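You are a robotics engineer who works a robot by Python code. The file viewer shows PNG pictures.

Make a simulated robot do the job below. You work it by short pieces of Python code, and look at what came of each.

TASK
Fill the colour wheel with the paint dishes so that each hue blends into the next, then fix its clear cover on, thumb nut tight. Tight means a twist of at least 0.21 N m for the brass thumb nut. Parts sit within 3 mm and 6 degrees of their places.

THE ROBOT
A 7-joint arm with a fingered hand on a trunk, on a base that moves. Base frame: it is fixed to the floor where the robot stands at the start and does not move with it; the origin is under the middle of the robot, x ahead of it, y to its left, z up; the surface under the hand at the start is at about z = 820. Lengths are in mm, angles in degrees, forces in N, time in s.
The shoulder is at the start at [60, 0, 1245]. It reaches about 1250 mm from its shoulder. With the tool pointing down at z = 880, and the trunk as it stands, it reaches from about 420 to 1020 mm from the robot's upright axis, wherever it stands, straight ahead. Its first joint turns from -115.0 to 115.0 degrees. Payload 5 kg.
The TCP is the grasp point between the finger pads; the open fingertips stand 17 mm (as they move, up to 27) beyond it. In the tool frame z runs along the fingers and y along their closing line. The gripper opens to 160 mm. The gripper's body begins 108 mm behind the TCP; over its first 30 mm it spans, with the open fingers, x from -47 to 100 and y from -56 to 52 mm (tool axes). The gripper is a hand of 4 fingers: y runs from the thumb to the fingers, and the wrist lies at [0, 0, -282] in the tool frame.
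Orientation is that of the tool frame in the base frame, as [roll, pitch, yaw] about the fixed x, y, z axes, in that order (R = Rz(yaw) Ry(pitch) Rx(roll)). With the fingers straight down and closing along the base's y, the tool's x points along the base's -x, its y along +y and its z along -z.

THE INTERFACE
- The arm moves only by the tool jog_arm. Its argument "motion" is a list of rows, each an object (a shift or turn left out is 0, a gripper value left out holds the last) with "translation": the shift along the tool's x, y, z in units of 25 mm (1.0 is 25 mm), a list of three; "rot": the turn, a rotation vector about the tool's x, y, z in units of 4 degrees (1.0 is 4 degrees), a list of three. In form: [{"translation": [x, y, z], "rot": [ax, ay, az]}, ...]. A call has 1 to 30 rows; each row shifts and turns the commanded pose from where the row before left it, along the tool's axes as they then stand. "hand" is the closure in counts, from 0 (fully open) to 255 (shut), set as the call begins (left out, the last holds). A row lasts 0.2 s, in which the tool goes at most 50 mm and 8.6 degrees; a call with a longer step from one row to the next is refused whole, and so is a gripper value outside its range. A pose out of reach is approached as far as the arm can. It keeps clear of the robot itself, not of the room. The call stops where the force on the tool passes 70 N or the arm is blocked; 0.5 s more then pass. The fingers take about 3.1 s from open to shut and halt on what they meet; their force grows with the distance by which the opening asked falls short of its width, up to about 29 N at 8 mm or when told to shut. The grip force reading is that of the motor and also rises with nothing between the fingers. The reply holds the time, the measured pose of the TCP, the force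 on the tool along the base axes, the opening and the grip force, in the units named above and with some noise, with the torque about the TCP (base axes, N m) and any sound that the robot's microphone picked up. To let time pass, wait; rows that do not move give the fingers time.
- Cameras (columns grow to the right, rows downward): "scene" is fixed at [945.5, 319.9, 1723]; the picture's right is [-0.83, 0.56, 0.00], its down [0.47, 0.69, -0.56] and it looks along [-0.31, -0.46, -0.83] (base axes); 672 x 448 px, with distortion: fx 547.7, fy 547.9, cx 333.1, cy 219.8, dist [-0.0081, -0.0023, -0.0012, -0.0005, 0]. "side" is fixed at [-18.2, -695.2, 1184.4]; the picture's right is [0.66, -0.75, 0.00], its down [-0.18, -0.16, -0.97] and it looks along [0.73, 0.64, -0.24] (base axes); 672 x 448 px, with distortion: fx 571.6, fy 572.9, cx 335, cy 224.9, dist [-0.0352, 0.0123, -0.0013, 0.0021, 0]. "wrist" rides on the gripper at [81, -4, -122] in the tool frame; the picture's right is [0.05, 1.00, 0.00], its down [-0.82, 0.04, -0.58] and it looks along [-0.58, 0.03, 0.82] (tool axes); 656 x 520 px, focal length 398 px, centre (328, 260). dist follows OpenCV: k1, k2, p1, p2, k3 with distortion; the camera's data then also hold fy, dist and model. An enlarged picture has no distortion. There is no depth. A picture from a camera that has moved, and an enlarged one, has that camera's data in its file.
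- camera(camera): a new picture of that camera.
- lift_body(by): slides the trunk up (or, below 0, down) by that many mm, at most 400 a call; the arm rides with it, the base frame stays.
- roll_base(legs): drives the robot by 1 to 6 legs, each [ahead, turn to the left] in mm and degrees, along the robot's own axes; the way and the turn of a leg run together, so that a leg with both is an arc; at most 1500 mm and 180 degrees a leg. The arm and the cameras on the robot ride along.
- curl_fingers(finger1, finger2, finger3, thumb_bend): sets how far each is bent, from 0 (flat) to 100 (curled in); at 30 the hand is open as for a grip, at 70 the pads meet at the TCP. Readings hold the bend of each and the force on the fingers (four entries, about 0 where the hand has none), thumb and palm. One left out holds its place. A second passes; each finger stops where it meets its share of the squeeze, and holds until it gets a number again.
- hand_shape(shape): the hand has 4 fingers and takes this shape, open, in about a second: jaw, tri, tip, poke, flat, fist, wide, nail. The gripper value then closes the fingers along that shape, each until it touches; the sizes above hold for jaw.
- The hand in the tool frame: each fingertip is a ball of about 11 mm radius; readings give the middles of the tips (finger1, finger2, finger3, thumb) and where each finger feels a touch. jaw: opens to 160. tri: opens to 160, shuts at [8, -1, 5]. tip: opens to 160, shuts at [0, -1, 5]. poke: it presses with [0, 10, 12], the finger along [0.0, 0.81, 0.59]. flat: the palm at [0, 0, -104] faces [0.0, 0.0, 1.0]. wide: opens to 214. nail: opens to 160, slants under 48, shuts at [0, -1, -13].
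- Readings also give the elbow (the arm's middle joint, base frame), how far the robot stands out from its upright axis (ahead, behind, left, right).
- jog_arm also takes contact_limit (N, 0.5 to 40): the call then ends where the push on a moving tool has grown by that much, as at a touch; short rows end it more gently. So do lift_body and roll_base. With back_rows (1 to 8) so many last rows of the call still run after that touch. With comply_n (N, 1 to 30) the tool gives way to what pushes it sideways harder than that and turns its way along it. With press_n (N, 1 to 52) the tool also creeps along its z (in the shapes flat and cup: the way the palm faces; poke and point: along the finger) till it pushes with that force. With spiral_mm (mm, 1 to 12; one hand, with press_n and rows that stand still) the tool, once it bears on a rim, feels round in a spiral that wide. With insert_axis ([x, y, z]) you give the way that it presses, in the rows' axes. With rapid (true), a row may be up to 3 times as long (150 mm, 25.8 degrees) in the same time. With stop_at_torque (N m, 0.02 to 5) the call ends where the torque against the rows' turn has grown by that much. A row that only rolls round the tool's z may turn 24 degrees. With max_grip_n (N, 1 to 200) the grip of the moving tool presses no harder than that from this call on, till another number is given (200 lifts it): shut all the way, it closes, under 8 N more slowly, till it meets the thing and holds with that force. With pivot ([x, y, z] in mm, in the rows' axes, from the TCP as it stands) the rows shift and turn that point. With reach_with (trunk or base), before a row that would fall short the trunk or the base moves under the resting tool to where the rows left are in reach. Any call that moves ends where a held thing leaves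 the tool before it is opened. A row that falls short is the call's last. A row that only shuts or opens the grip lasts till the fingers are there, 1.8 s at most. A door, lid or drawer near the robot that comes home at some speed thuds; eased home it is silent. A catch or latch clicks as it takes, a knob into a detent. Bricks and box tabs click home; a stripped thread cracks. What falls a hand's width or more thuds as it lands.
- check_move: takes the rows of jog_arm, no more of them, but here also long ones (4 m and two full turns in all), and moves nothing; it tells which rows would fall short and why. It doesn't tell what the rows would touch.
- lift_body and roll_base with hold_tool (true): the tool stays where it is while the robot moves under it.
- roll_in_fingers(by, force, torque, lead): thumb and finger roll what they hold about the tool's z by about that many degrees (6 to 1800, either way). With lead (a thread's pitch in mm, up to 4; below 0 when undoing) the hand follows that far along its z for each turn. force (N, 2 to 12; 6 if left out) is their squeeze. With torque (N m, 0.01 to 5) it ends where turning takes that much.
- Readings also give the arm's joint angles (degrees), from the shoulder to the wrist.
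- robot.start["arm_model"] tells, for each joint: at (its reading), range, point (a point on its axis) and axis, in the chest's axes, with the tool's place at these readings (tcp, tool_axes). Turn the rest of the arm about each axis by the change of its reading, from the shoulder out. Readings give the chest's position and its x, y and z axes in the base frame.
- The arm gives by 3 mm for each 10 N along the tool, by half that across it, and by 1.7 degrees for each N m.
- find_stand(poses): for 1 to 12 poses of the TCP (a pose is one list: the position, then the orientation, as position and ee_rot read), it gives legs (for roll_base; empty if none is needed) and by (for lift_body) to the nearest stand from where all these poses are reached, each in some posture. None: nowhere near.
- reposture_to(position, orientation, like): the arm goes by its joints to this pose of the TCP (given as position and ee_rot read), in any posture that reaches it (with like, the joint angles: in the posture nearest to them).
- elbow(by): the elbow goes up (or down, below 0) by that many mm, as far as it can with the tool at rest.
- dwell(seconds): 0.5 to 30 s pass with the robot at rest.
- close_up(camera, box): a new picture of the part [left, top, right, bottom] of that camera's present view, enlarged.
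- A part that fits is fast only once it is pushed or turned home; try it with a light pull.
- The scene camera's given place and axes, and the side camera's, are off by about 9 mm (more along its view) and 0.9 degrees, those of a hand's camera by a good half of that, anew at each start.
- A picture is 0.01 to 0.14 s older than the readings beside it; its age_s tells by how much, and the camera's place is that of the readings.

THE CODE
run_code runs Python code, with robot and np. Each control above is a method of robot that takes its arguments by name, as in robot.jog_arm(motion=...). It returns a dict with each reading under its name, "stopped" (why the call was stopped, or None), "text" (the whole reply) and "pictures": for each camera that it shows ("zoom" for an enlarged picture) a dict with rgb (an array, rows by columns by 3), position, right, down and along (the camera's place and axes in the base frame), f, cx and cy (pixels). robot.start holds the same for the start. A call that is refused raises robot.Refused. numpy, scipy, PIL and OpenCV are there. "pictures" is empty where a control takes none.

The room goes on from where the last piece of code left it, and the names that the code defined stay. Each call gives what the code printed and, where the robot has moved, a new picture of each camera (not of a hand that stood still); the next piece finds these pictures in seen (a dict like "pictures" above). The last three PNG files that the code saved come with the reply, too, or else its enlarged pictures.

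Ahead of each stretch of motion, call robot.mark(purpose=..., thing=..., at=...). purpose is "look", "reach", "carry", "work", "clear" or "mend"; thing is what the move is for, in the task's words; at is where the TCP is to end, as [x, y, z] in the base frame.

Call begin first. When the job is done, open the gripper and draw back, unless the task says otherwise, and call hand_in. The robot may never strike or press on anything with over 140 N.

Request:
begin()

```text
The code runs in /workdir/runs/start0.
time_s: 0.0
position: [684.9, -174.6, 1079.9]
ee_rot: [179.9, 0.0, 180.0]
wrist_force: [0.2, 0.0, -0.2]
ft_torque: [-0.02, -0.03, -0.01]
width: 160.2
finger_force: 0.1
shape: jaw
bend: [30.0, 30.0, 30.0, 30.0]
finger forces: [0.0, 0.0, 0.0, 0.0, 0.1, 0.1]
fingertips: [[29.4, 90.3, 7.8], [-0.2, 90.3, 7.3], [-29.8, 89.7, 7.0], [0.5, -92.1, 3.2]]
joint angles: [31.5, 31.9, 20.9, 104.2, -14.9, 46.6, -93.2]
elbow: [321.5, -143.9, 1647.6]
trunk travel left (down, up): [-600.0, 390.0]
robot x, y, heading: [2.2, -1.5, 0.0]
stands out: [741.0, 310.0, 350.0, 350.0]
chest position: [-0.5, 0.0, 1244.6]
chest axes: [[1.0, 0.0, -0.0001], [0.0, 1.0, 0.0], [0.0001, 0.0, 1.0]]
at 0 s; pictures: scene, wrist, side
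```

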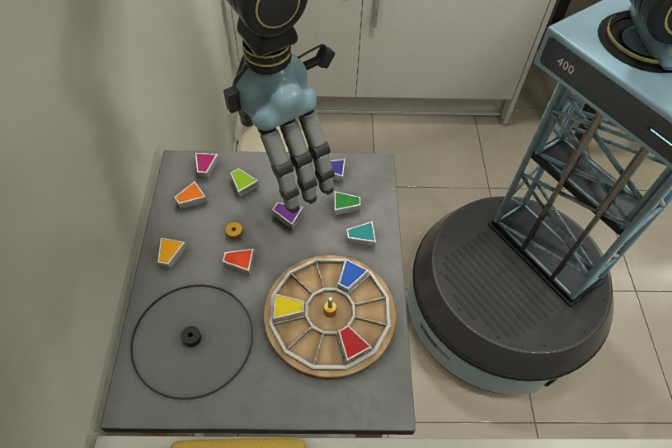

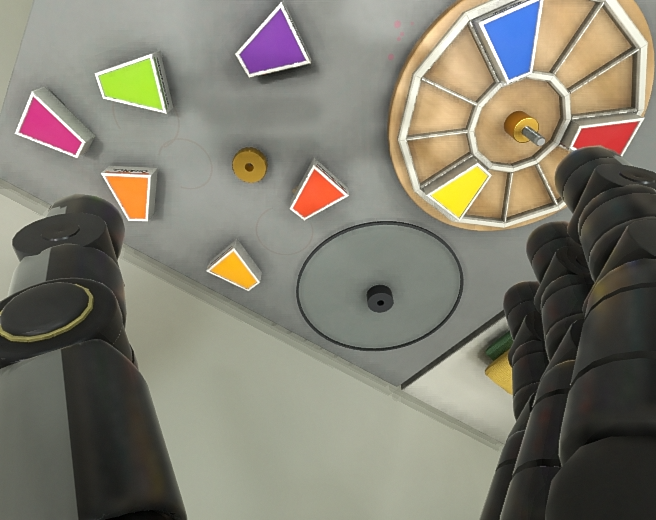

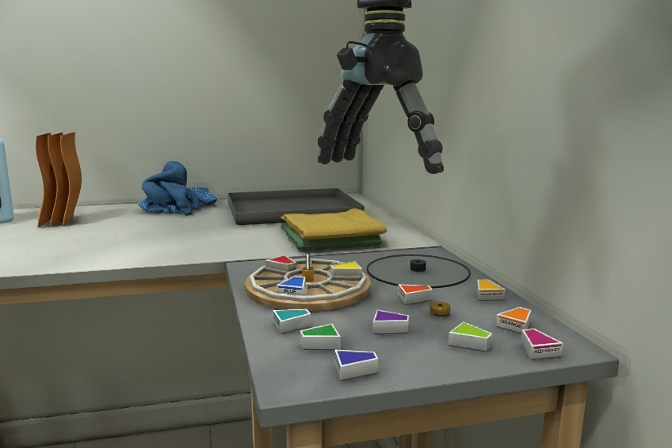

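```python
import pickle, os
print(os.getcwd())
print(robot.start.keys())
for k,v in robot.start['pictures'].items():
    print(k,{a:(b if a!='rgb' else b.shape) for a,b in v.items()})
print(robot.start['arm_model'])
from PIL import Image
Z={}
def cu(cam,box,name):
    r=robot.close_up(camera=cam,box=box)
    p=r['pictures']['zoom']; Z[name]=p
    Image.fromarray(p['rgb']).save(name+'.png')
    print(name,{a:(b if a!='rgb' else b.shape) for a,b in p.items()})
    return p
cu('scene',[250,240,410,390],'s_wheel')
cu('scene',[140,140,280,280],'s_left')
cu('scene',[260,140,400,280],'s_right')
```

```text
/workdir/runs/start0
dict_keys(['stopped', 'text', 'time_s', 'position', 'ee_rot', 'wrist_force', 'ft_torque', 'width', 'finger_force', 'shape', 'bend', 'finger forces', 'fingertips', 'joint angles', 'elbow', 'trunk travel left (down, up)', 'robot x, y, heading', 'stands out', 'chest position', 'chest axes', 'pictures', 'arm_model'])
scene {'position': array([ 945.5,  319.9, 1723. ]), 'right': array([-0.8272,  0.5619,  0.    ]), 'down': array([ 0.4658,  0.6857, -0.5593]), 'along': array([-0.3143, -0.4627, -0.8289]), 'f': 547.7, 'cx': 333.1, 'cy': 219.8, 'fy': 547.9, 'dist': array([-0.0081, -0.0023, -0.0012, -0.0005,  0.    ]), 'model': 'radial', 'age_s': 0.04, 'rgb': (448, 672, 3)}
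wrist {'position': array([ 604.5, -177.4, 1202.9]), 'right': array([-0.0518,  0.9987,  0.0013]), 'down': array([0.8148, 0.0415, 0.5783]), 'along': array([ 0.5775,  0.0311, -0.8158]), 'f': 397.8, 'cx': 328.0, 'cy': 260.0, 'age_s': 0.049, 'rgb': (520, 656, 3)}
side {'position': array([ -18.2, -695.2, 1184.4]), 'right': array([ 0.6613, -0.7502,  0.    ]), 'down': array([-0.1825, -0.1609, -0.9699]), 'along': array([ 0.7276,  0.6414, -0.2433]), 'f': 571.6, 'cx': 335.0, 'cy': 224.9, 'fy': 572.9, 'dist': array([-0.0352,  0.0123, -0.0013,  0.0021,  0.    ]), 'model': 'radial', 'age_s': 0.047, 'rgb': (448, 672, 3)}
{'at': [31.53, 31.92, 20.87, 104.18, -14.94, 46.58, -93.21], 'range': [[-112.0, 112.0], [-18.0, 155.0], [-147.0, 147.0], [2.0, 147.0], [-164.0, 164.0], [-115.0, 115.0], [-172.0, 172.0]], 'point': [[59.9, 0.0, -99.9], [59.9, 0.0, 0.1], [127.4, -41.4, 127.2], [322.1, -142.8, 402.5], [457.1, -161.5, 331.5], [684.4, -174.0, 116.3], [684.5, -174.0, 46.3]], 'axis': [[0.0001, 0.0, -1.0], [0.523, 0.8523, 0.0], [0.4506, -0.2765, 0.8488], [0.231, 0.9545, 0.1883], [0.7256, -0.0401, -0.6869], [0.0561, 0.9984, 0.0009], [0.0006, 0.0009, -1.0]], 'slides': [False, False, False, False, False, False, False], 'tcp': [684.6, -173.8, -165.5], 'tool_axes': [[-1.0, 0.0, -0.0006], [0.0, 1.0, 0.0009], [0.0006, 0.0009, -1.0]]}
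s_wheel {'position': array([ 945.5,  319.9, 1723. ]), 'right': array([-0.8272,  0.5619,  0.    ]), 'down': array([ 0.4658,  0.6857, -0.5593]), 'along': array([-0.3143, -0.4627, -0.8289]), 'f': 1632.4, 'cx': 345.0, 'cy': -60.3, 'age_s': 0.04, 'rgb': (448, 672, 3)}
s_left {'position': array([ 945.5,  319.9, 1723. ]), 'right': array([-0.8272,  0.5619,  0.    ]), 'down': array([ 0.4658,  0.6857, -0.5593]), 'along': array([-0.3143, -0.4627, -0.8289]), 'f': 1751.7, 'cx': 729.8, 'cy': 254.9, 'age_s': 0.04, 'rgb': (448, 672, 3)}
s_right {'position': array([ 945.5,  319.9, 1723. ]), 'right': array([-0.8272,  0.5619,  0.    ]), 'down': array([ 0.4658,  0.6857, -0.5593]), 'along': array([-0.3143, -0.4627, -0.8289]), 'f': 1752.7, 'cx': 345.8, 'cy': 255.1, 'age_s': 0.04, 'rgb': (448, 672, 3)}
at 0 s; pictures: s_wheel.png, s_left.png, s_right.png
```

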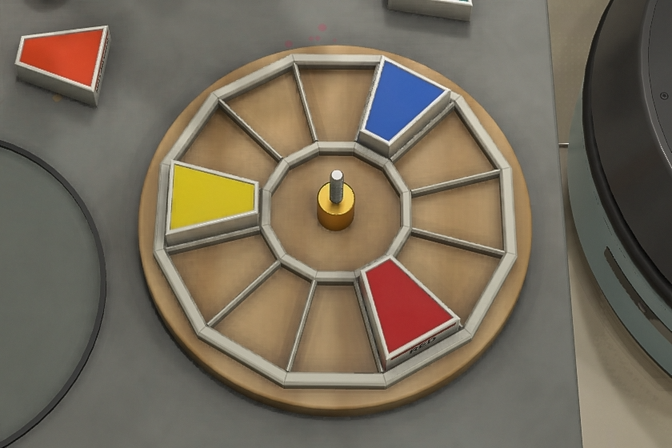

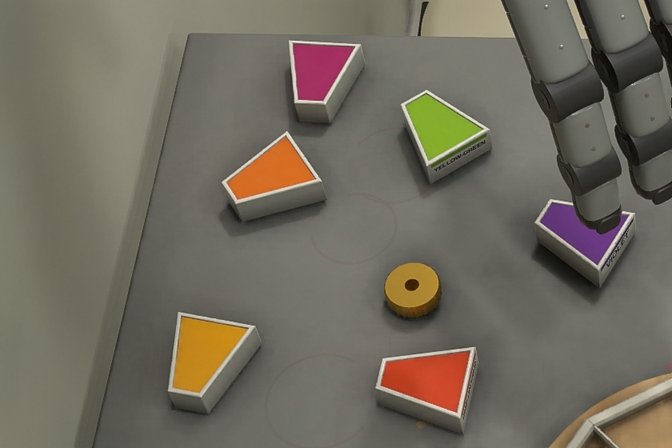

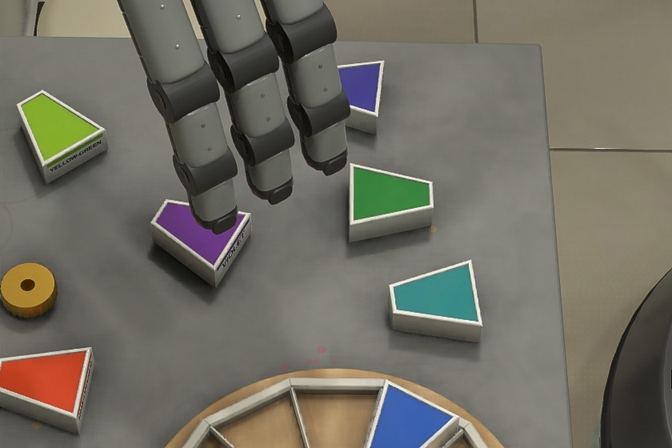

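```python
cu('side',[235,230,385,330],'d_wheel')
cu('side',[260,290,420,395],'d_near')
cu('side',[410,260,575,370],'d_right')
```

```text
d_wheel {'position': array([ -18.2, -695.2, 1184.4]), 'right': array([ 0.6613, -0.7502,  0.    ]), 'down': array([-0.1825, -0.1609, -0.9699]), 'along': array([ 0.7276,  0.6414, -0.2433]), 'f': 2552.8, 'cx': 448.5, 'cy': -22.5, 'age_s': 0.047, 'rgb': (448, 672, 3)}
d_near {'position': array([ -18.2, -695.2, 1184.4]), 'right': array([ 0.6613, -0.7502,  0.    ]), 'down': array([-0.1825, -0.1609, -0.9699]), 'along': array([ 0.7276,  0.6414, -0.2433]), 'f': 2390.5, 'cx': 315.7, 'cy': -268.8, 'age_s': 0.047, 'rgb': (448, 672, 3)}
d_right {'position': array([ -18.2, -695.2, 1184.4]), 'right': array([ 0.6613, -0.7502,  0.    ]), 'down': array([-0.1825, -0.1609, -0.9699]), 'along': array([ 0.7276,  0.6414, -0.2433]), 'f': 2308.9, 'cx': -303.1, 'cy': -141.7, 'age_s': 0.047, 'rgb': (448, 672, 3)}
at 0 s; pictures: d_wheel.png, d_near.png, d_right.png
```

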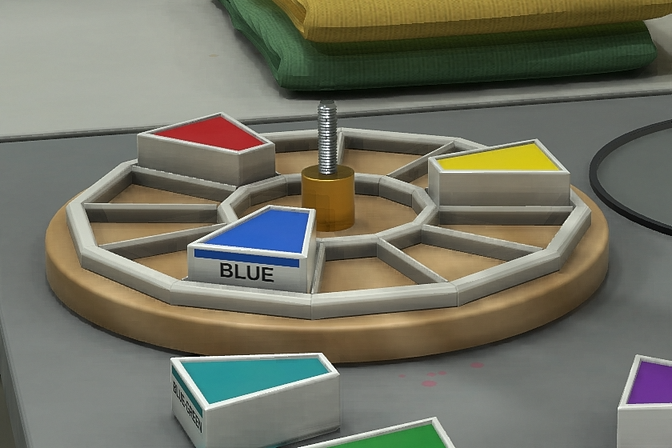

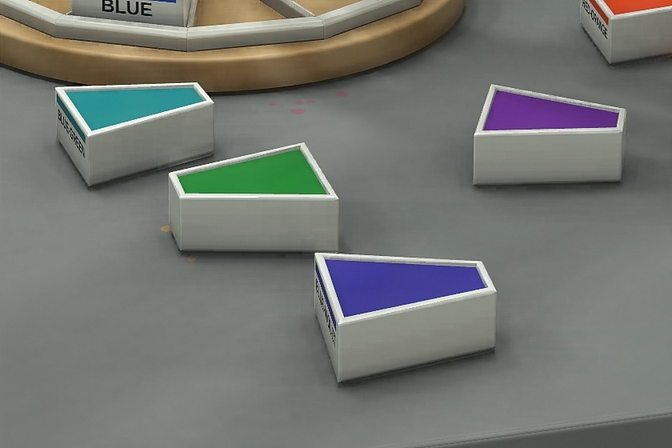

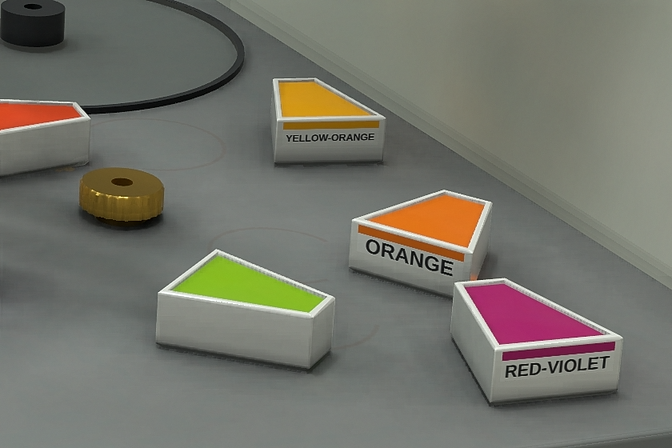

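```python
cu('side',[360,235,480,325],'d_cover')
cu('scene',[120,275,265,405],'s_cover')
cu('wrist',[380,0,656,240],'w_wheel')
```

```text
d_cover {'position': array([ -18.2, -695.2, 1184.4]), 'right': array([ 0.6613, -0.7502,  0.    ]), 'down': array([-0.1825, -0.1609, -0.9699]), 'along': array([ 0.7276,  0.6414, -0.2433]), 'f': 2840.6, 'cx': -87.1, 'cy': -50.0, 'age_s': 0.047, 'rgb': (448, 672, 3)}
s_cover {'position': array([ 945.5,  319.9, 1723. ]), 'right': array([-0.8272,  0.5619,  0.    ]), 'down': array([ 0.4658,  0.6857, -0.5593]), 'along': array([-0.3143, -0.4627, -0.8289]), 'f': 1879.0, 'cx': 819.2, 'cy': -189.5, 'age_s': 0.04, 'rgb': (448, 672, 3)}
w_wheel {'position': array([ 604.5, -177.4, 1202.9]), 'right': array([-0.0518,  0.9987,  0.0013]), 'down': array([0.8148, 0.0415, 0.5783]), 'along': array([ 0.5775,  0.0311, -0.8158]), 'f': 862.0, 'cx': -54.7, 'cy': 563.3, 'age_s': 0.049, 'rgb': (520, 656, 3)}
at 0 s; pictures: d_cover.png, s_cover.png, w_wheel.png
```

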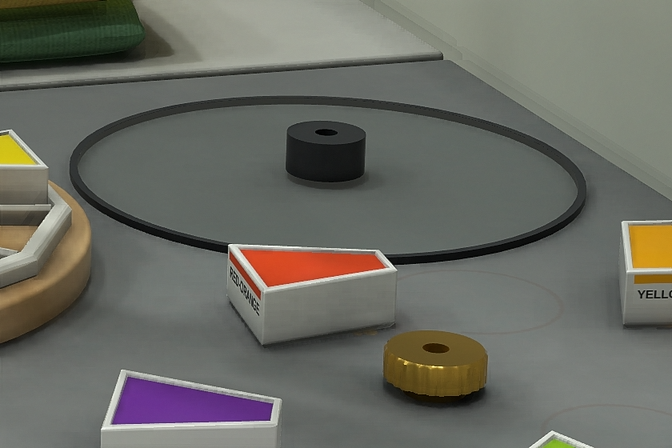

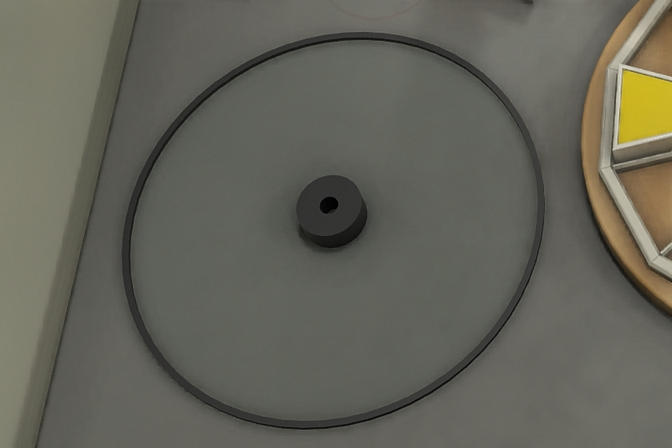

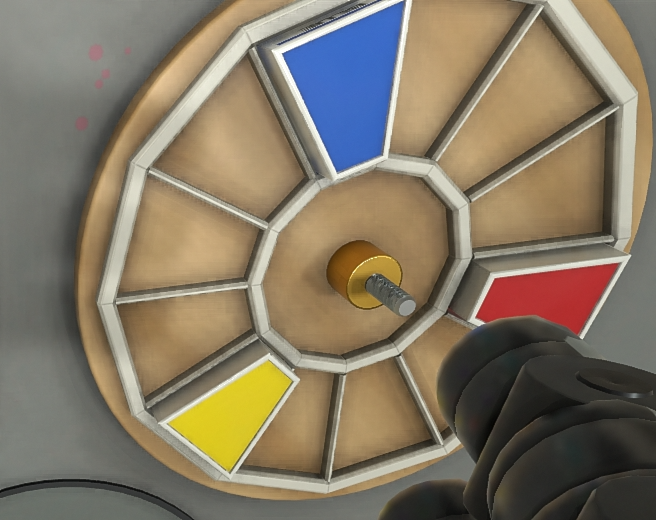

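```python
import cv2
from scipy.spatial.transform import Rotation as Rot
def camR(c): 
    M=np.array([c['right'],c['down'],c['along']],float)
    u,s,vt=np.linalg.svd(M); return u@vt
def ray(c,uv):
    uv=np.atleast_2d(np.array(uv,float))
    K=np.array([[c['f'],0,c['cx']],[0,c.get('fy',c['f']),c['cy']],[0,0,1]])
    d=c.get('dist',np.zeros(5))
    n=cv2.undistortPoints(uv.reshape(-1,1,2),K,np.array(d,float)).reshape(-1,2)
    return np.c_[n,np.ones(len(n))]@camR(c)
def bp(c,uv,z):
    r=ray(c,uv); p=np.array(c['position'],float)
    return p+r*((z-p[2])/r[:,2:3])
def proj(c,P):
    P=np.atleast_2d(np.array(P,float))
    q=(P-c['position'])@camR(c).T
    x=q[:,0]/q[:,2]; y=q[:,1]/q[:,2]
    if 'dist' in c:
        k1,k2,p1,p2,k3=c['dist']; r2=x*x+y*y; f=1+k1*r2+k2*r2*r2+k3*r2**3
        x,y=x*f+2*p1*x*y+p2*(r2+2*x*x), y*f+p1*(r2+2*y*y)+2*p2*x*y
    return np.c_[x*c['f']+c['cx'],y*c.get('fy',c['f'])+c['cy']]
S0=robot.start['pictures']
px={'RV':(205,162),'YG':(243,179),'O':(190,193),'YO':(170,250),'RO':(238,258),'V':(287,211),'BV':(336,166),'G':(346,200),'BG':(361,231),'B':(353,273),'Y':(288,306),'R':(354,342)}
P0={k:bp(S0['scene'],v,842 if len(k)!=1 or k in 'OVG' else 857)[0] for k,v in px.items()}
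for k,v in P0.items(): print(k,v.round(1),proj(S0['side'],v).round(0),proj(S0['wrist'],v).round(0))
print('nut',bp(S0['scene'],(234,228),832),'cover',bp(S0['scene'],(191,335),840),'stud',bp(S0['scene'],(330,308),857))
def zoom_at(cam,c,P,half):
    u,v=proj(c,P)[0]; H,W=c['rgb'].shape[:2]
    hw=half; hh=half*H/W
    u=np.clip(u,hw,W-hw); v=np.clip(v,hh,H-hh)
    r=robot.close_up(camera=cam,box=[int(u-hw),int(v-hh),int(u+hw),int(v+hh)])
    return r['pictures']['zoom']
ZD={}
for k,P in P0.items():
    for cam,h in (('scene',54),('side',54),('wrist',70)):
        u,v=proj(S0[cam],P)[0]
        if -0<u<656 and 0<v<520 or cam!='wrist':
            ZD[k,cam]=zoom_at(cam,S0[cam],P,h)
def mont(ims,n,name,sc=1.0):
    ims=[cv2.resize(i,None,fx=sc,fy=sc,interpolation=cv2.INTER_AREA) for i in ims]
    h=max(i.shape[0] for i in ims); w=max(i.shape[1] for i in ims)
    M=np.zeros((h*((len(ims)+n-1)//n),w*n,3),np.uint8)
    for j,i in enumerate(ims): M[j//n*h:j//n*h+i.shape[0],j%n*w:j%n*w+i.shape[1]]=i
    Image.fromarray(M).save(name)
for cam in ('scene','side','wrist'):
    mont([v['rgb'] for k,v in ZD.items() if k[1]==cam],4,'m_'+cam+'.png',0.5)
```

```text
RV [ 751.1 -442.6  842. ] [[561. 332.]] [[ 35. 152.]]
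YG [ 707.3 -358.4  842. ] [[492. 325.]] [[115. 109.]]
O [ 812.6 -386.8  842. ] [[540. 309.]] [[113. 213.]]
YO [ 902.4 -286.9  842. ] [[505. 280.]] [[220. 285.]]
RO [ 805.3 -200.2  842. ] [[434. 283.]] [[295. 215.]]
V [ 674.6 -239.9  842. ] [[411. 311.]] [[249.  76.]]
BV [ 530.7 -280.   842. ] [[374. 351.]] [[ 169. -177.]]
G [ 563.6 -196.7  842. ] [[342. 326.]] [[302. -98.]]
BG [ 581.8 -120.4  842. ] [[313. 309.]] [[409. -56.]]
B [652.2 -48.4 857. ] [[311. 278.]] [[488.  62.]]
Y [782.3 -58.8 857. ] [[363. 262.]] [[439. 209.]]
R [725.9  58.4 857. ] [[297. 256.]] [[581. 159.]]
nut [[ 777.77314901 -269.68135358  832.        ]] cover [[ 944.23635009 -113.01863905  840.        ]] stud [[724.4637873  -14.97722191 857.        ]]
at 0 s; pictures: m_scene.png, m_side.png, m_wrist.png
```

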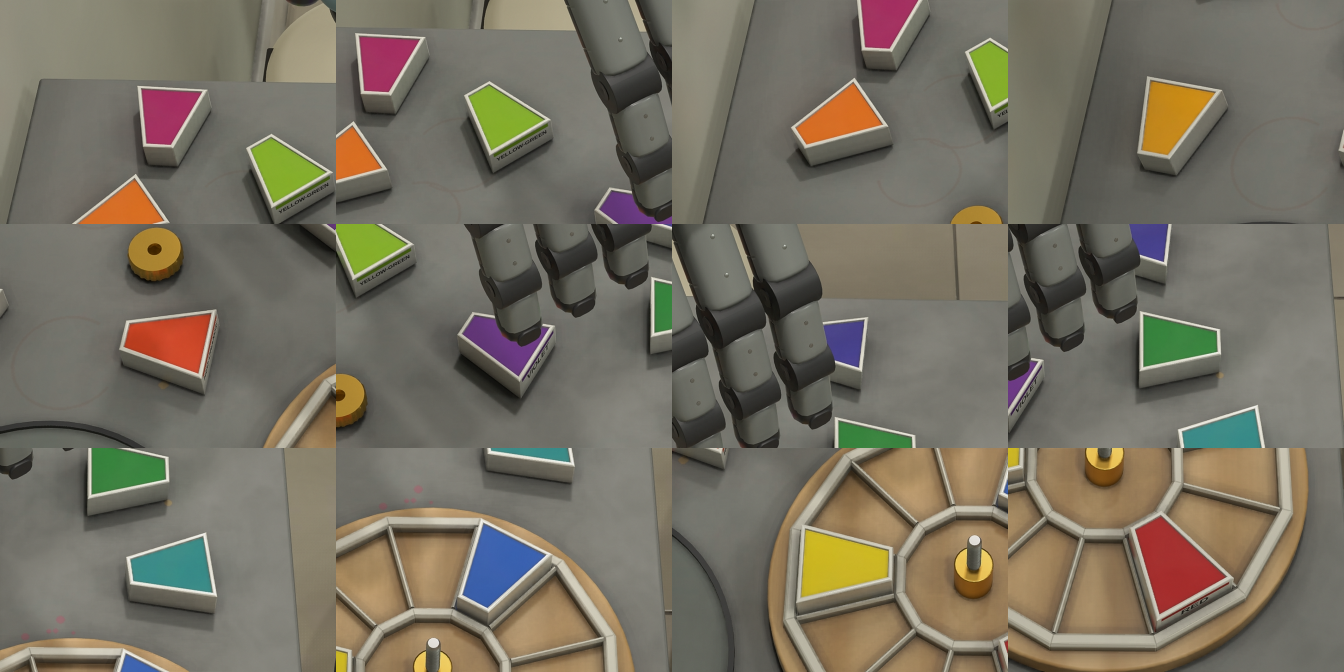

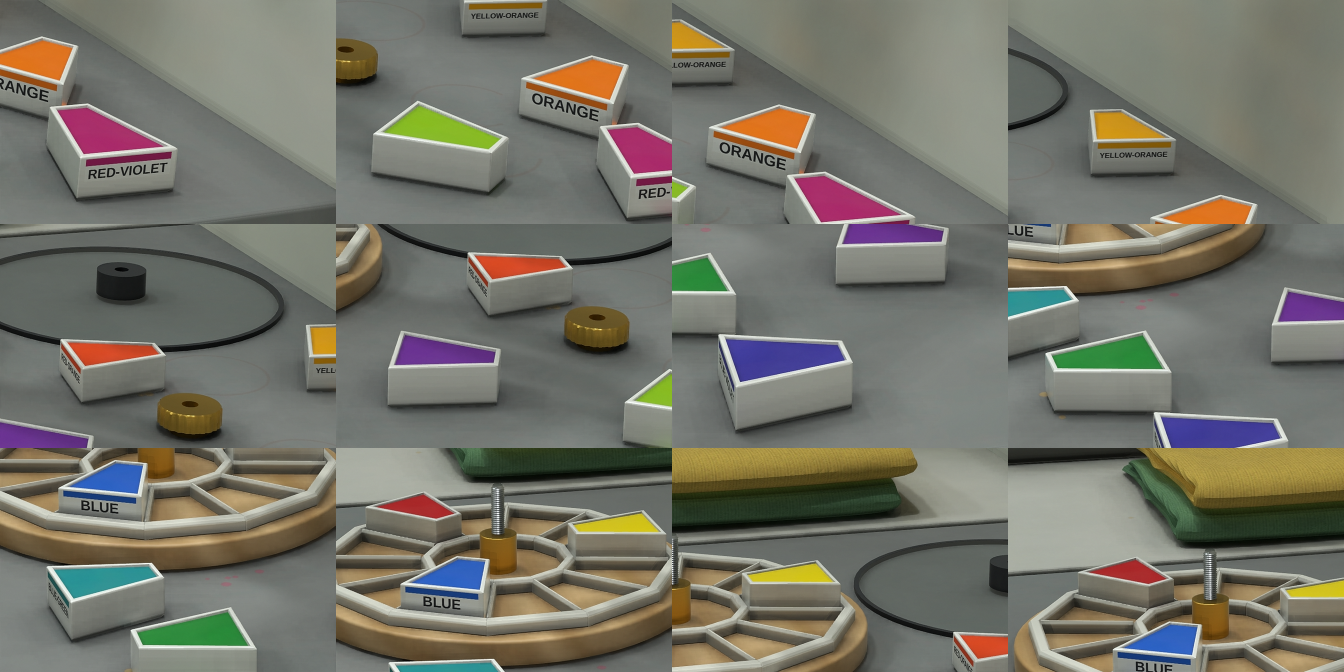

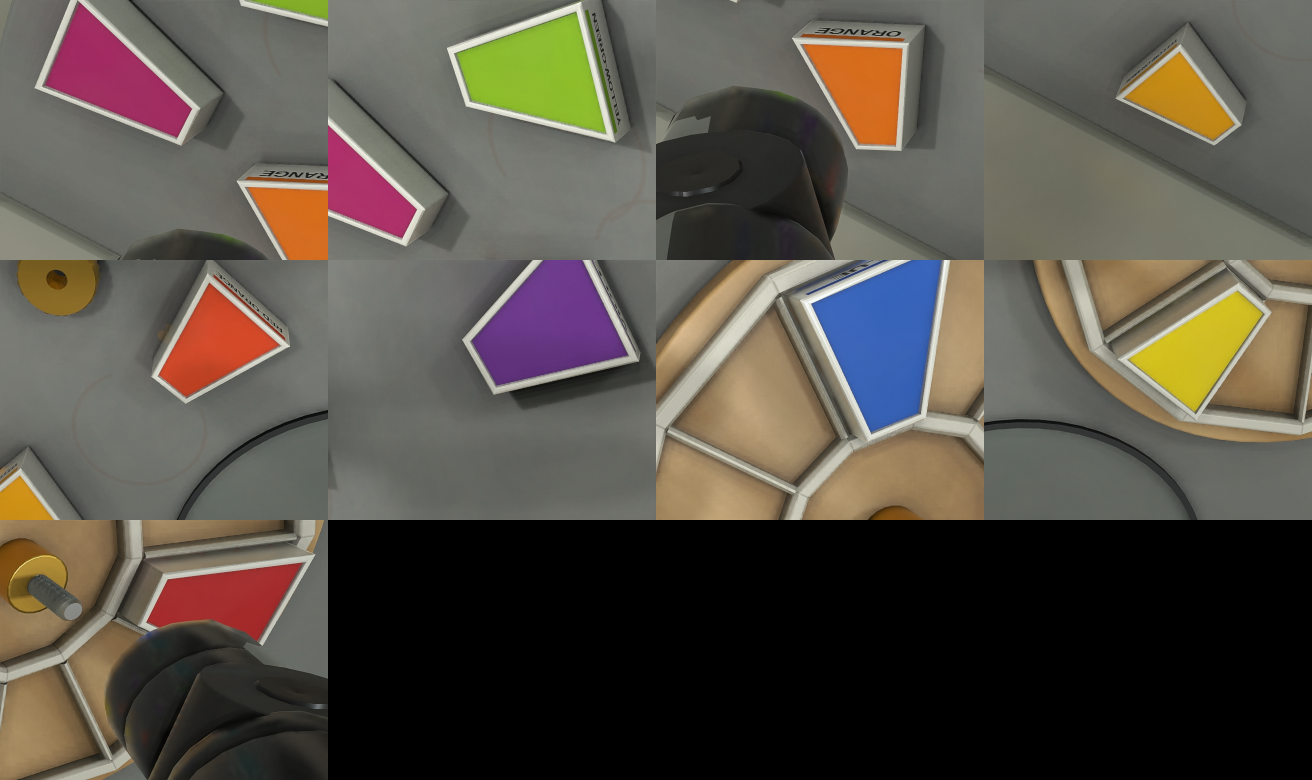

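```python
from scipy.optimize import least_squares
Z['wrist0']=S0['wrist']
clicks={
's_left':{'RV':[(289,41),(362,44),(325,104),(296,102)],'YG':[(490,130),(427,167),(402,105),(427,91)],'O':[(287,132),(321,180),(236,204),(222,182)],'YO':[(178,312),(256,326),(200,396),(168,390)],'RO':[(476,348),(459,416),(376,387),(383,359)],'V':[(635,213),(599,269),(535,222),(551,200)]},
's_right':{'G':[(350,164),(349,225),(433,207),(432,181)],'BG':[(471,261),(481,324),(391,312),(390,286)]},
's_wheel':{'B':[(383,57),(450,91),(389,143),(360,128)],'Y':[(172,160),(166,233),(258,212),(258,182)],'R':[(460,319),(388,359),(361,272),(391,256)]},
'd_wheel':{'B':[(188,247),(306,254),(316,208),(267,206)],'Y':[(570,172),(539,139),(428,157),(441,171)],'R':[(137,134),(220,113),(274,143),(238,153)]},
'd_near':{'BG':[(56,87),(86,137),(213,102),(198,83)],'G':[(304,143),(338,197),(180,197),(168,173)],'BV':[(315,253),(338,322),(495,290),(481,261)],'V':[(492,85),(474,133),(623,131),(626,109)]},
'd_right':{'YG':[(216,250),(158,292),(312,316),(334,295)],'O':[(352,219),(471,251),(492,201),(444,190)],'RV':[(497,348),(622,336),(505,279),(454,282)],'YO':[(275,120),(385,118),(316,78),(273,79)]},
'wrist0':{'RV':[(32,91),(15,133),(78,158),(85,142)],'YG':[(152,54),(166,112),(103,98),(95,74)],'O':[(101,173),(151,175),(147,221),(129,221)],'YO':[(234,248),(207,270),(248,291),(260,282)],'RO':[(314,164),(349,195),(305,220),(290,208)],'V':[(281,2),(311,63),(249,77),(235,54)]},
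'w_wheel':{'Y':[(160,422),(231,478),(298,379),(271,353)]}}
camof=lambda n:'scene' if n.startswith('s_') else 'side' if n.startswith('d_') else 'wrist'
obs=[]
for n,d in clicks.items():
    for k,pts in d.items():
        p=np.array(pts,float)
        area=np.sum(p[:,0]*np.roll(p[:,1],-1)-p[:,1]*np.roll(p[:,0],-1))
        if area>0: p=p[[1,0,3,2]]   # make ccw as seen -> W-,W+,N+,N-
        for i in range(4): obs.append((n,k,i,0,p[i]))
obs+= [('s_right','BV',1,0,np.array([383,61.])),('s_right','BV',0,0,np.array([378,114.]))]
obs+= [('w_wheel','B',1,0,np.array([272,47.])),('w_wheel','B',2,0,np.array([335,179.])),('w_wheel','B',3,0,np.array([387,157.]))]
names=list(P0)
def corners(x,y,th,L,W,w,z):
    c,s=np.cos(th),np.sin(th)
    l=np.array([[L/2,-W/2],[L/2,W/2],[-L/2,w/2],[-L/2,-w/2]])
    return np.c_[x+l[:,0]*c-l[:,1]*s,y+l[:,0]*s+l[:,1]*c,np.full(4,z)]
def adj(c,d):
    # d: shift (3, camera axes), rotvec deg (3, camera axes)
    R=camR(c); c2=dict(c); c2['position']=np.array(c['position'])+np.array(d[:3])@R
    R2=Rot.from_rotvec(np.radians(d[3:6])).as_matrix().T@R
    c2['right'],c2['down'],c2['along']=R2
    return c2
th0={}
for n,k,i,_,p in obs:
    pass
for n,d in clicks.items():
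    for k,pts in d.items():
        if k not in th0:
            q=bp(Z[n],pts,842); v=q[:2].mean(0)-q[2:].mean(0); th0[k]=np.arctan2(v[1],v[0])
x0=np.r_[np.zeros(18),[50,46,20,842,857],np.array([[P0[k][0],P0[k][1],th0[k]] for k in names]).ravel()]
def unpack(x):
    return dict(zip(('scene','side','wrist'),x[:18].reshape(3,6))),x[18:23],dict(zip(names,x[23:].reshape(-1,3)))
def res(x):
    dc,(L,W,w,z1,z2),D=unpack(x); r=[]
    C={n:adj(Z[n],dc[camof(n)]) for n in clicks}
    for n,k,i,_,p in obs:
        P=corners(*D[k],L,W,w,z2 if k in('B','Y','R') else z1)[i]
        r+=list((proj(C[n],P)[0]-p)/(0.6 if n=='wrist0' else 1.0))
    for c,s in (('scene',1),('side',1),('wrist',.55)):
        r+=list(dc[c]/(np.array([5,5,8,.55,.55,.55])*s))
    return np.array(r)
sol=least_squares(res,x0,loss='soft_l1',f_scale=2)
dc,shape,D=unpack(sol.x)
np.set_printoptions(suppress=True,precision=2,linewidth=150)
print(dc,shape)
for k in names: print(k,D[k][:2],np.degrees(D[k][2]).round(1))
r=res(sol.x)[:-18].reshape(-1,2); print(np.sqrt((r**2).mean()))
for o,e in zip(obs,r):
    if np.hypot(*e)>2.5: print(o,e)
```

```text
{'scene': array([ 4.75,  6.35,  1.19,  0.26,  1.25, -0.41]), 'side': array([-0.68, -1.19,  1.95,  0.3 ,  0.31,  0.01]), 'wrist': array([-2.33,  0.56, -1.32,  0.06,  0.18,  0.12])} [ 51.37  46.74  19.47 841.68 858.07]
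RV [ 730.26 -420.9 ] -127.4
YG [ 686.77 -342.68] 94.1
O [ 794.11 -364.44] -179.9
YO [ 883.78 -266.6 ] -136.3
RO [ 784.25 -182.49] 139.5
V [ 653.77 -223.67] 119.7
BV [ 515.85 -266.89] 139.9
G [ 539.87 -177.18] -34.3
BG [ 562.18 -101.85] 150.6
B [638.02 -31.28] -154.6
Y [760.35 -40.99] -34.8
R [708.05  70.6 ] 86.0
0.7749091794463292
at 0 s; pictures: none, as the robot has not moved
```

```python
def cal(c,cam): return adj(c,dc[cam])
def tri(views):
    A=np.zeros((3,3)); b=np.zeros(3)
    for c,uv in views:
        r=ray(c,uv)[0]; r/=np.linalg.norm(r); M=np.eye(3)-np.outer(r,r); A+=M; b+=M@c['position']
    P=np.linalg.solve(A,b)
    return P,[ (proj(c,P)[0]-uv).round(1) for c,uv in views]
CZ={n:cal(Z[n],camof(n)) for n in Z}
print('stud top',tri([(CZ['d_wheel'],(327,103)),(CZ['s_wheel'],(337,175)),(CZ['w_wheel'],(407,307))]))
print('hub top',tri([(CZ['d_wheel'],(328,171)),(CZ['s_wheel'],(336,200)),(CZ['w_wheel'],(375,282))]))
print('knob top',tri([(CZ['d_cover'],(326,131.5)),(CZ['s_cover'],(329,205)),(CZ['wrist0'],(381,302))]))
print('nut top',tri([(CZ['d_cover'],(435.5,348)),(CZ['s_left'],(412,285)),(CZ['wrist0'],(249,167))]))
for n,cam,P,h in (('d_nut','side',[757,-251,828],25),('d_knob','side',[925,-95,832],25),('d_stud','side',[702,0,862],40),('w_nut','wrist',[757,-251,828],45),('w_knob','wrist',[925,-95,832],45),('s_stud','scene',[702,0,862],40)):
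    Z[n]=zoom_at(cam,cal(S0[cam],cam),P,h); CZ[n]=cal(Z[n],cam)
mont([Z[n]['rgb'] for n in ('d_nut','d_knob')],2,'a.png')
mont([Z[n]['rgb'] for n in ('d_stud','s_stud')],2,'b.png')
mont([Z[n]['rgb'] for n in ('w_nut','w_knob')],2,'c.png')
for n in ('d_nut','d_knob','d_stud','s_stud','w_nut','w_knob'): print(n,Z[n]['f'])
```

```text
stud top (array([702.39,  -0.67, 887.83]), [array([ 0.2, -0.1]), array([-0.3,  0.1]), array([ 0.5, -0.6])])
hub top (array([702.88,   0.  , 858.05]), [array([-0.4,  1. ]), array([-0.3, -0.6]), array([0.8, 0.8])])
knob top (array([922.18, -96.64, 839.3 ]), [array([0.1, 1.2]), array([ 0.6, -0.5]), array([0.1, 0.5])])
nut top (array([ 757.76, -246.66,  835.09]), [array([0.6, 0.1]), array([-0. , -0.2]), array([ 0.3, -0.1])])
d_nut 7654.2
d_knob 7679.2
d_stud 4740.0
s_stud 4538.4
w_nut 2899.8
w_knob 2873.3
at 0 s; pictures: a.png, b.png, c.png
```

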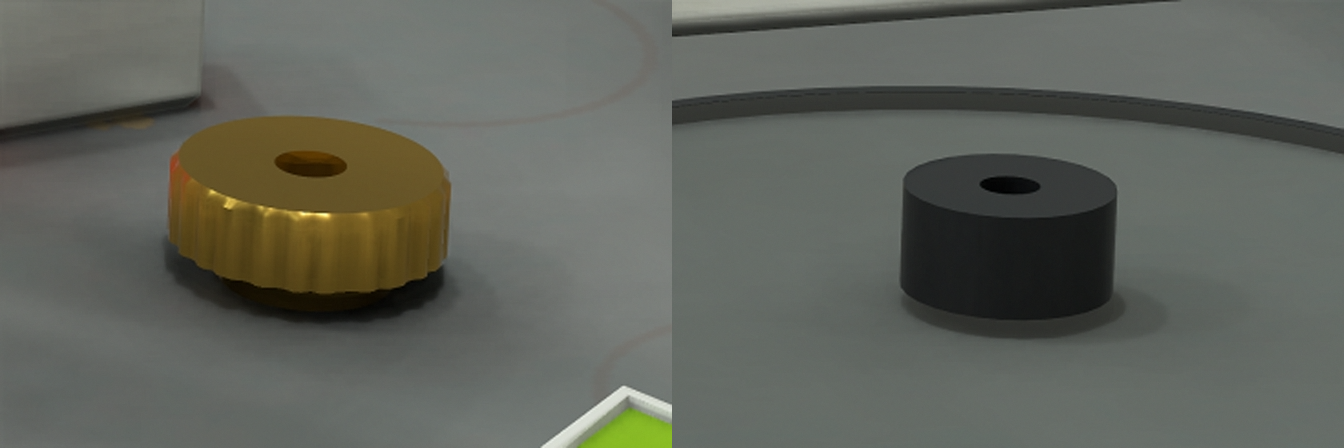

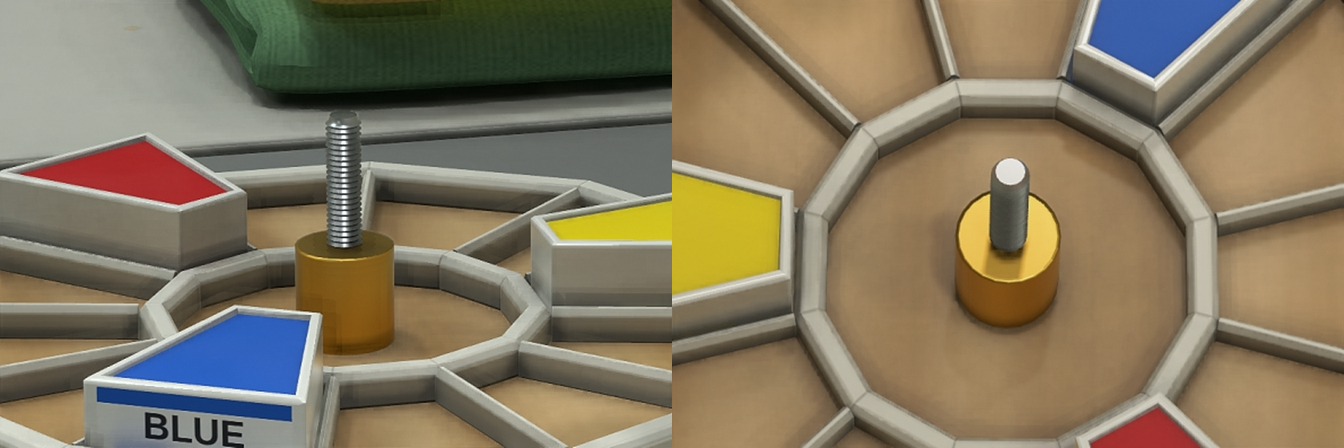

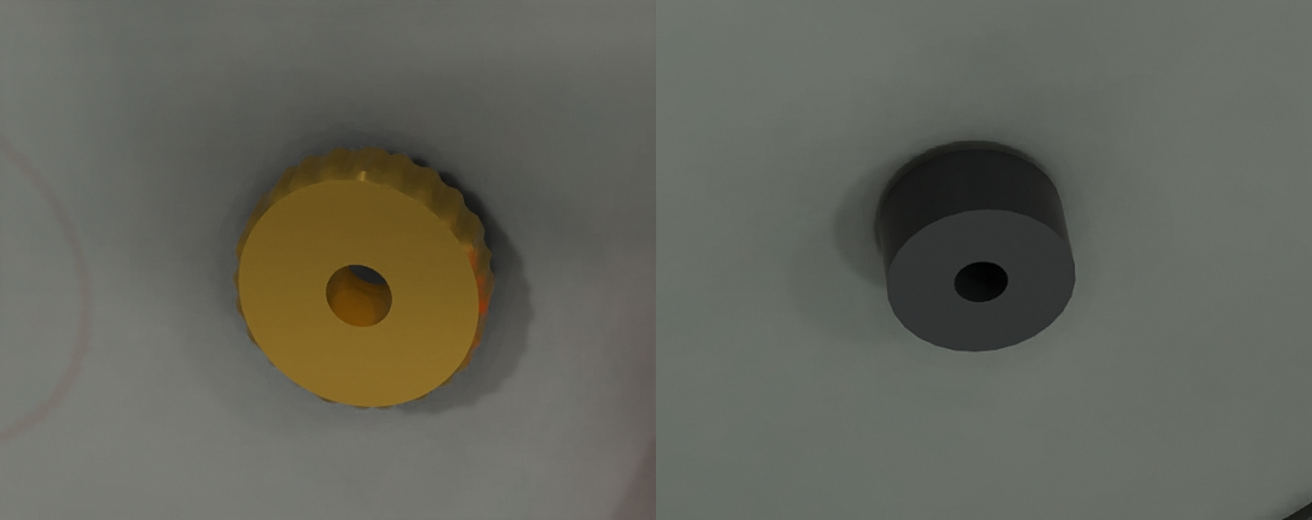

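```python
WC=np.array([702.3,-0.5]); 
def pol(r,a,z,c=None):
    c=WC if c is None else c
    return np.array([c[0]+r*np.cos(np.radians(a)),c[1]+r*np.sin(np.radians(a)),z])
for n,cam,P,h in (('d_w1','side',pol(100,-109.5,842),22),('s_w1','scene',pol(100,-109.5,842),22),('d_w2','side',pol(44,-109.5,842),22),('s_w2','scene',pol(44,-109.5,842),22),('w_w1','wrist',pol(100,-109.5,842),40),('w_w2','wrist',pol(44,-109.5,842),40)):
    Z[n]=zoom_at(cam,cal(S0[cam],cam),P,h); CZ[n]=cal(Z[n],cam)
mont([Z[n]['rgb'] for n in ('d_w1','s_w1')],2,'a.png')
mont([Z[n]['rgb'] for n in ('d_w2','s_w2')],2,'b.png')
mont([Z[n]['rgb'] for n in ('w_w1','w_w2')],2,'c.png')
```

```text
at 0 s; pictures: a.png, b.png, c.png
```

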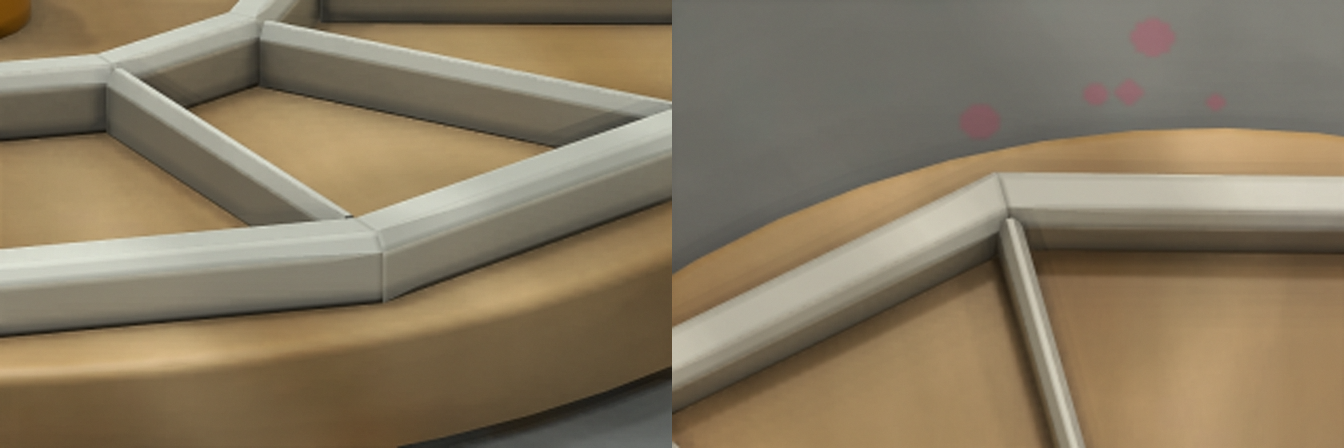

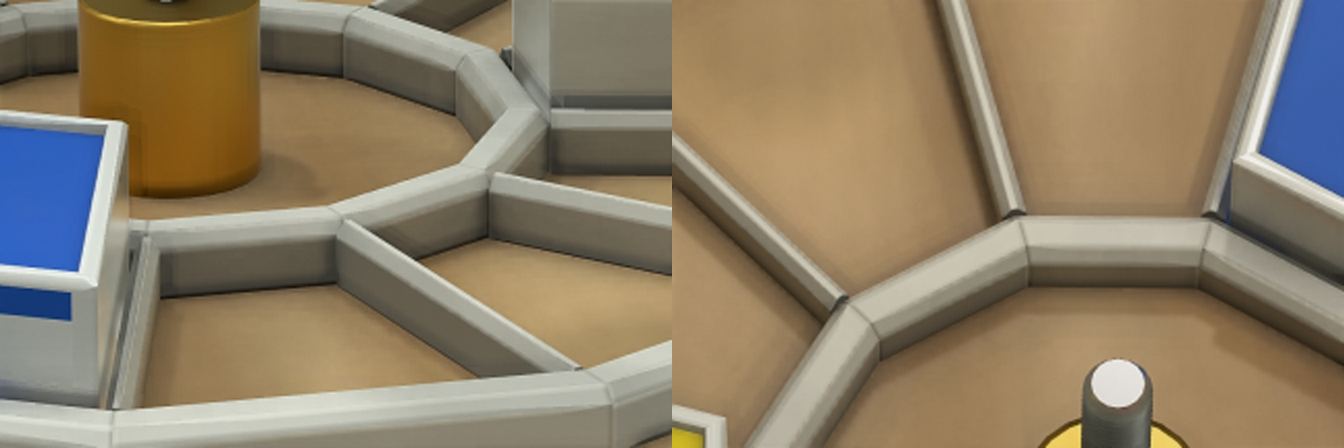

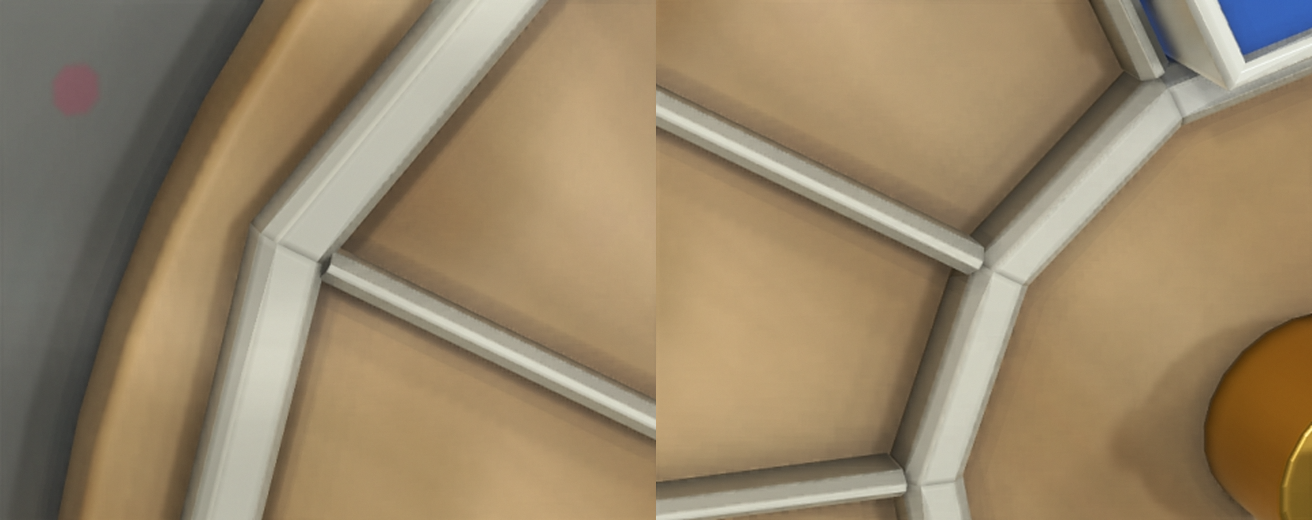

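```python
def topol(P): 
    d=P[:2]-WC; r=np.hypot(*d); return np.round([r,r*np.cos(np.radians(15)),np.degrees(np.arctan2(d[1],d[0])),P[2]],1)
def T(*v):
    P,e=tri([(CZ[n],uv) for n,uv in v]); return topol(P),e
print('divider inner top',T(('d_w2',(346,222)),('s_w2',(1015-672,209)),('w_w2',(982-656,260))))
print('divider outer top',T(('d_w1',(349,215)),('s_w1',(1011-672,219)),('w_w1',(330,267))))
print('inner ring top inner corner',T(('d_w2',(329,206)),('s_w2',(1026-672,247)),('w_w2',(1023-656,284))))
print('outer ring bottom outer',T(('d_w1',(384,302)),('w_w1',(252,225))))
print('outer ring top outer',T(('d_w1',(381,236)),('s_w1',(1000-672,176)),('w_w1',(273,240))))
print('pocket floor inner corner',T(('d_w2',(337,285)),('w_w2',(970-656,233))))
# dish height from side view
for n,k,uv_top,uv_bot in (('d_near','BV',(338,322),(338,382)),('d_near','V',(474,133),(474,185)),('d_right','RV',(497,348),(492,403)),('d_right','YO',(275,120),(275,162))):
    P=bp(CZ[n],uv_top,shape[3])[0]
    zs=np.arange(810,830,.1); e=[np.linalg.norm(proj(CZ[n],[P[0],P[1],z])[0]-uv_bot) for z in zs]; print(k,zs[np.argmin(e)],min(e))
def Rtool(ang):  # tool y pointing along base angle ang, z down
    a=np.radians(ang); y=np.array([np.cos(a),np.sin(a),0]); z=np.array([0,0,-1.]); return np.c_[np.cross(y,z),y,z]
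def eul(R): return Rot.from_matrix(R).as_euler('xyz',degrees=True)
slot={'BG':-124.5,'G':-94.5,'YG':-64.5,'YO':-4.5,'O':25.5,'RO':55.5,'RV':115.5,'V':145.5,'BV':175.5}
for k in slot: print(k,np.degrees(D[k][2]).round(0),slot[k],((slot[k]-np.degrees(D[k][2])+180)%360-180).round(0))
```

```text
divider inner top (array([  46. ,   44.5, -109.7,  843.9]), [array([ 0.5, -0.3]), array([-0.3,  0.3]), array([ 0.5, -1. ])])
divider outer top (array([ 100.7,   97.2, -109.6,  844. ]), [array([-1.1, -1. ]), array([-2.3,  0.9]), array([ 0. , -2.5])])
inner ring top inner corner (array([  40.8,   39.4, -109.3,  844.2]), [array([-1.5, -0.5]), array([-2.6,  0.3]), array([ 0.4, -1.8])])
outer ring bottom outer (array([ 107.9,  104.3, -109.4,  836. ]), [array([0.1, 0. ]), array([ 0.1, -0.1])])
outer ring top outer (array([ 107.2,  103.6, -109.6,  843.6]), [array([-3.6, -0.2]), array([-4.8, -0.2]), array([ 0.6, -2.3])])
pocket floor inner corner (array([  45.6,   44. , -111. ,  836.2]), [array([-0.1, -0. ]), array([-0.1,  0.1])])
BV 821.8000000000027 0.22608811286711875
V 821.6000000000026 0.9487088917444599
RV 821.5000000000026 0.09671624698801135
YO 822.7000000000029 2.7024591823434765
BG 151.0 -124.5 85.0
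G -34.0 -94.5 -60.0
YG 94.0 -64.5 -159.0
YO -136.0 -4.5 132.0
O -180.0 25.5 -155.0
RO 140.0 55.5 -84.0
RV -127.0 115.5 -117.0
V 120.0 145.5 26.0
BV 140.0 175.5 36.0
at 0 s; pictures: none, as the robot has not moved
```

```python
cs=cal(S0['scene'],'scene'); cd=cal(S0['side'],'side'); cw=cal(S0['wrist'],'wrist')
tc=bp(cs,[(163,151),(103,430),(415,431),(394,154)],820); print(tc)
e=tc[1]-tc[0]; e/=np.linalg.norm(e); nrm=np.array([e[1],-e[0],0]); print(np.degrees(np.arctan2(nrm[1],nrm[0])))
for k in ('RV','O','YO'): print(k,(tc[0,:2]-D[k][:2])@nrm[:2])
print('cover',(tc[0,:2]-[922,-96.6])@nrm[:2])
Z['s_wall']=robot.close_up(camera='scene',box=[0,100,300,448])['pictures']['zoom']
Z['d_wall']=robot.close_up(camera='side',box=[330,150,672,448])['pictures']['zoom']
Z['w_wall']=robot.close_up(camera='wrist',box=[130,200,530,520])['pictures']['zoom']
```

```text
[[ 783.71 -517.45  820.  ]
 [1105.7   -38.59  820.  ]
 [ 701.78  237.75  820.  ]
 [ 372.54 -235.81  820.  ]]
-33.917321930590184
RV 98.22673330780123
O 76.74511064633963
YO 56.9327047566668
cover 120.07089418880258
at 0 s; pictures: 056_zoom.png, 057_zoom.png, 058_zoom.png
```

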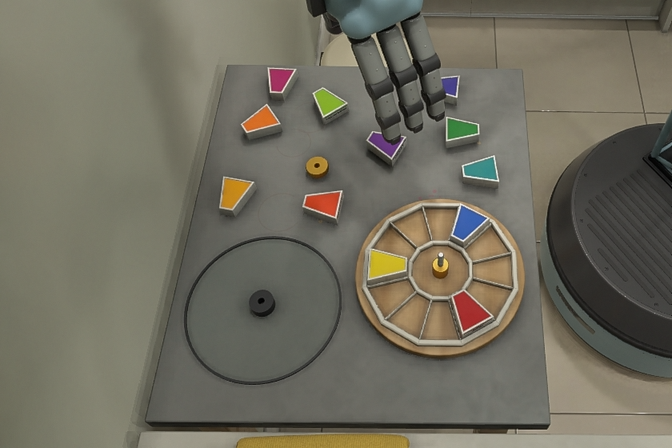

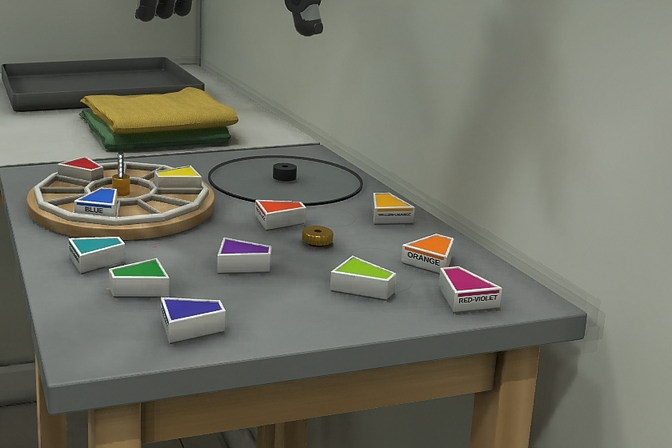

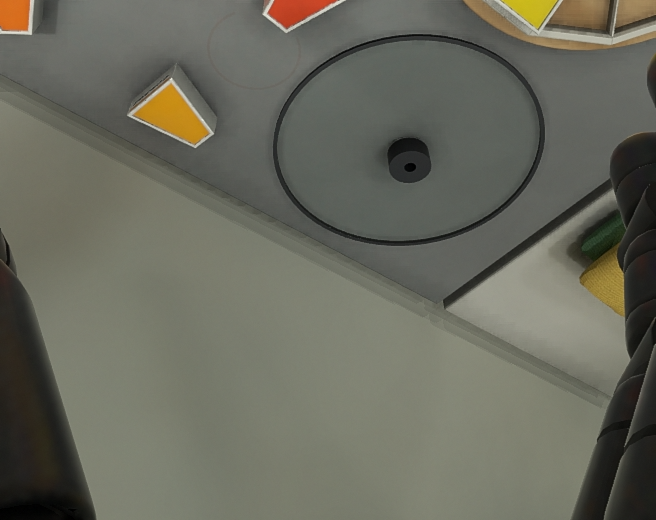

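```python
from scipy.spatial.transform import Slerp
LOG=[]
def pose(r): return np.array(r['position'],float),Rot.from_euler('xyz',r['ee_rot'],degrees=True).as_matrix()
def show(r,keys=('time_s','position','ee_rot','wrist_force','ft_torque','width','finger_force','bend','finger forces','fingertips','joint angles','stopped')):
    print({k:r.get(k) for k in keys})
def now(n=4):
    rs=[robot.camera(camera='wrist') for _ in range(n)]
    p=np.mean([r['position'] for r in rs],0); R=Rot.from_euler('xyz',[r['ee_rot'] for r in rs],degrees=True).mean().as_matrix()
    return p,R,rs
def RT(phi,tilt=0):
    # tool y along base angle phi; tilt>0 leans the wrist toward the tool's +x
    return Rtool(phi)@Rot.from_euler('y',-tilt,degrees=True).as_matrix()
def phi_of(R): return np.degrees(np.arctan2(R[1,1],R[0,1]))
def rows_from(p,R,poses):
    rows=[]
    for p2,R2 in poses:
        rows.append({'translation':list(map(float,R.T@(p2-p)/25)),'rot':list(map(float,np.degrees(Rot.from_matrix(R.T@R2).as_rotvec())/4))})
        p,R=p2,R2
    return rows
def sstep(t): t=np.clip(t,0,1); return t*t*(3-2*t)
def line(p,R,p2,R2,n,ease=True):
    sl=Slerp([0,1],Rot.from_matrix([R,R2])); out=[]
    for i in range(1,n+1):
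        s=sstep(i/n) if ease else i/n
        out.append((p+(p2-p)*s,sl(s).as_matrix()))
    return out
p,R,rs=now(6)
print(np.array([r['position']+r['ee_rot'] for r in rs]))
print(rs[0]['text'])
tgt=np.r_[D['V'][:2],905]; Rt=RT(np.degrees(D['V'][2]))
rows=rows_from(p,R,line(p,R,tgt,Rt,9))
print(robot.check_move(motion=rows)['text'])
robot.mark(purpose='reach',thing='violet paint dish',at=list(tgt))
r=robot.hand_shape(shape='tip'); show(r)
r=robot.jog_arm(motion=rows,hand=143); show(r); print(r['text']); print(tgt,eul(Rt))
```

```text
Traceback (most recent call last):
  File "code10", line 27, in <module>
    p,R,rs=now(6)
           ~~~^^^
  File "code10", line 8, in now
    p=np.mean([r['position'] for r in rs],0); R=Rot.from_euler('xyz',[r['ee_rot'] for r in rs],degrees=True).mean().as_matrix()
               ~^^^^^^^^^^^^
KeyError: 'position'
at 0 s; pictures: none, as the robot has not moved
```

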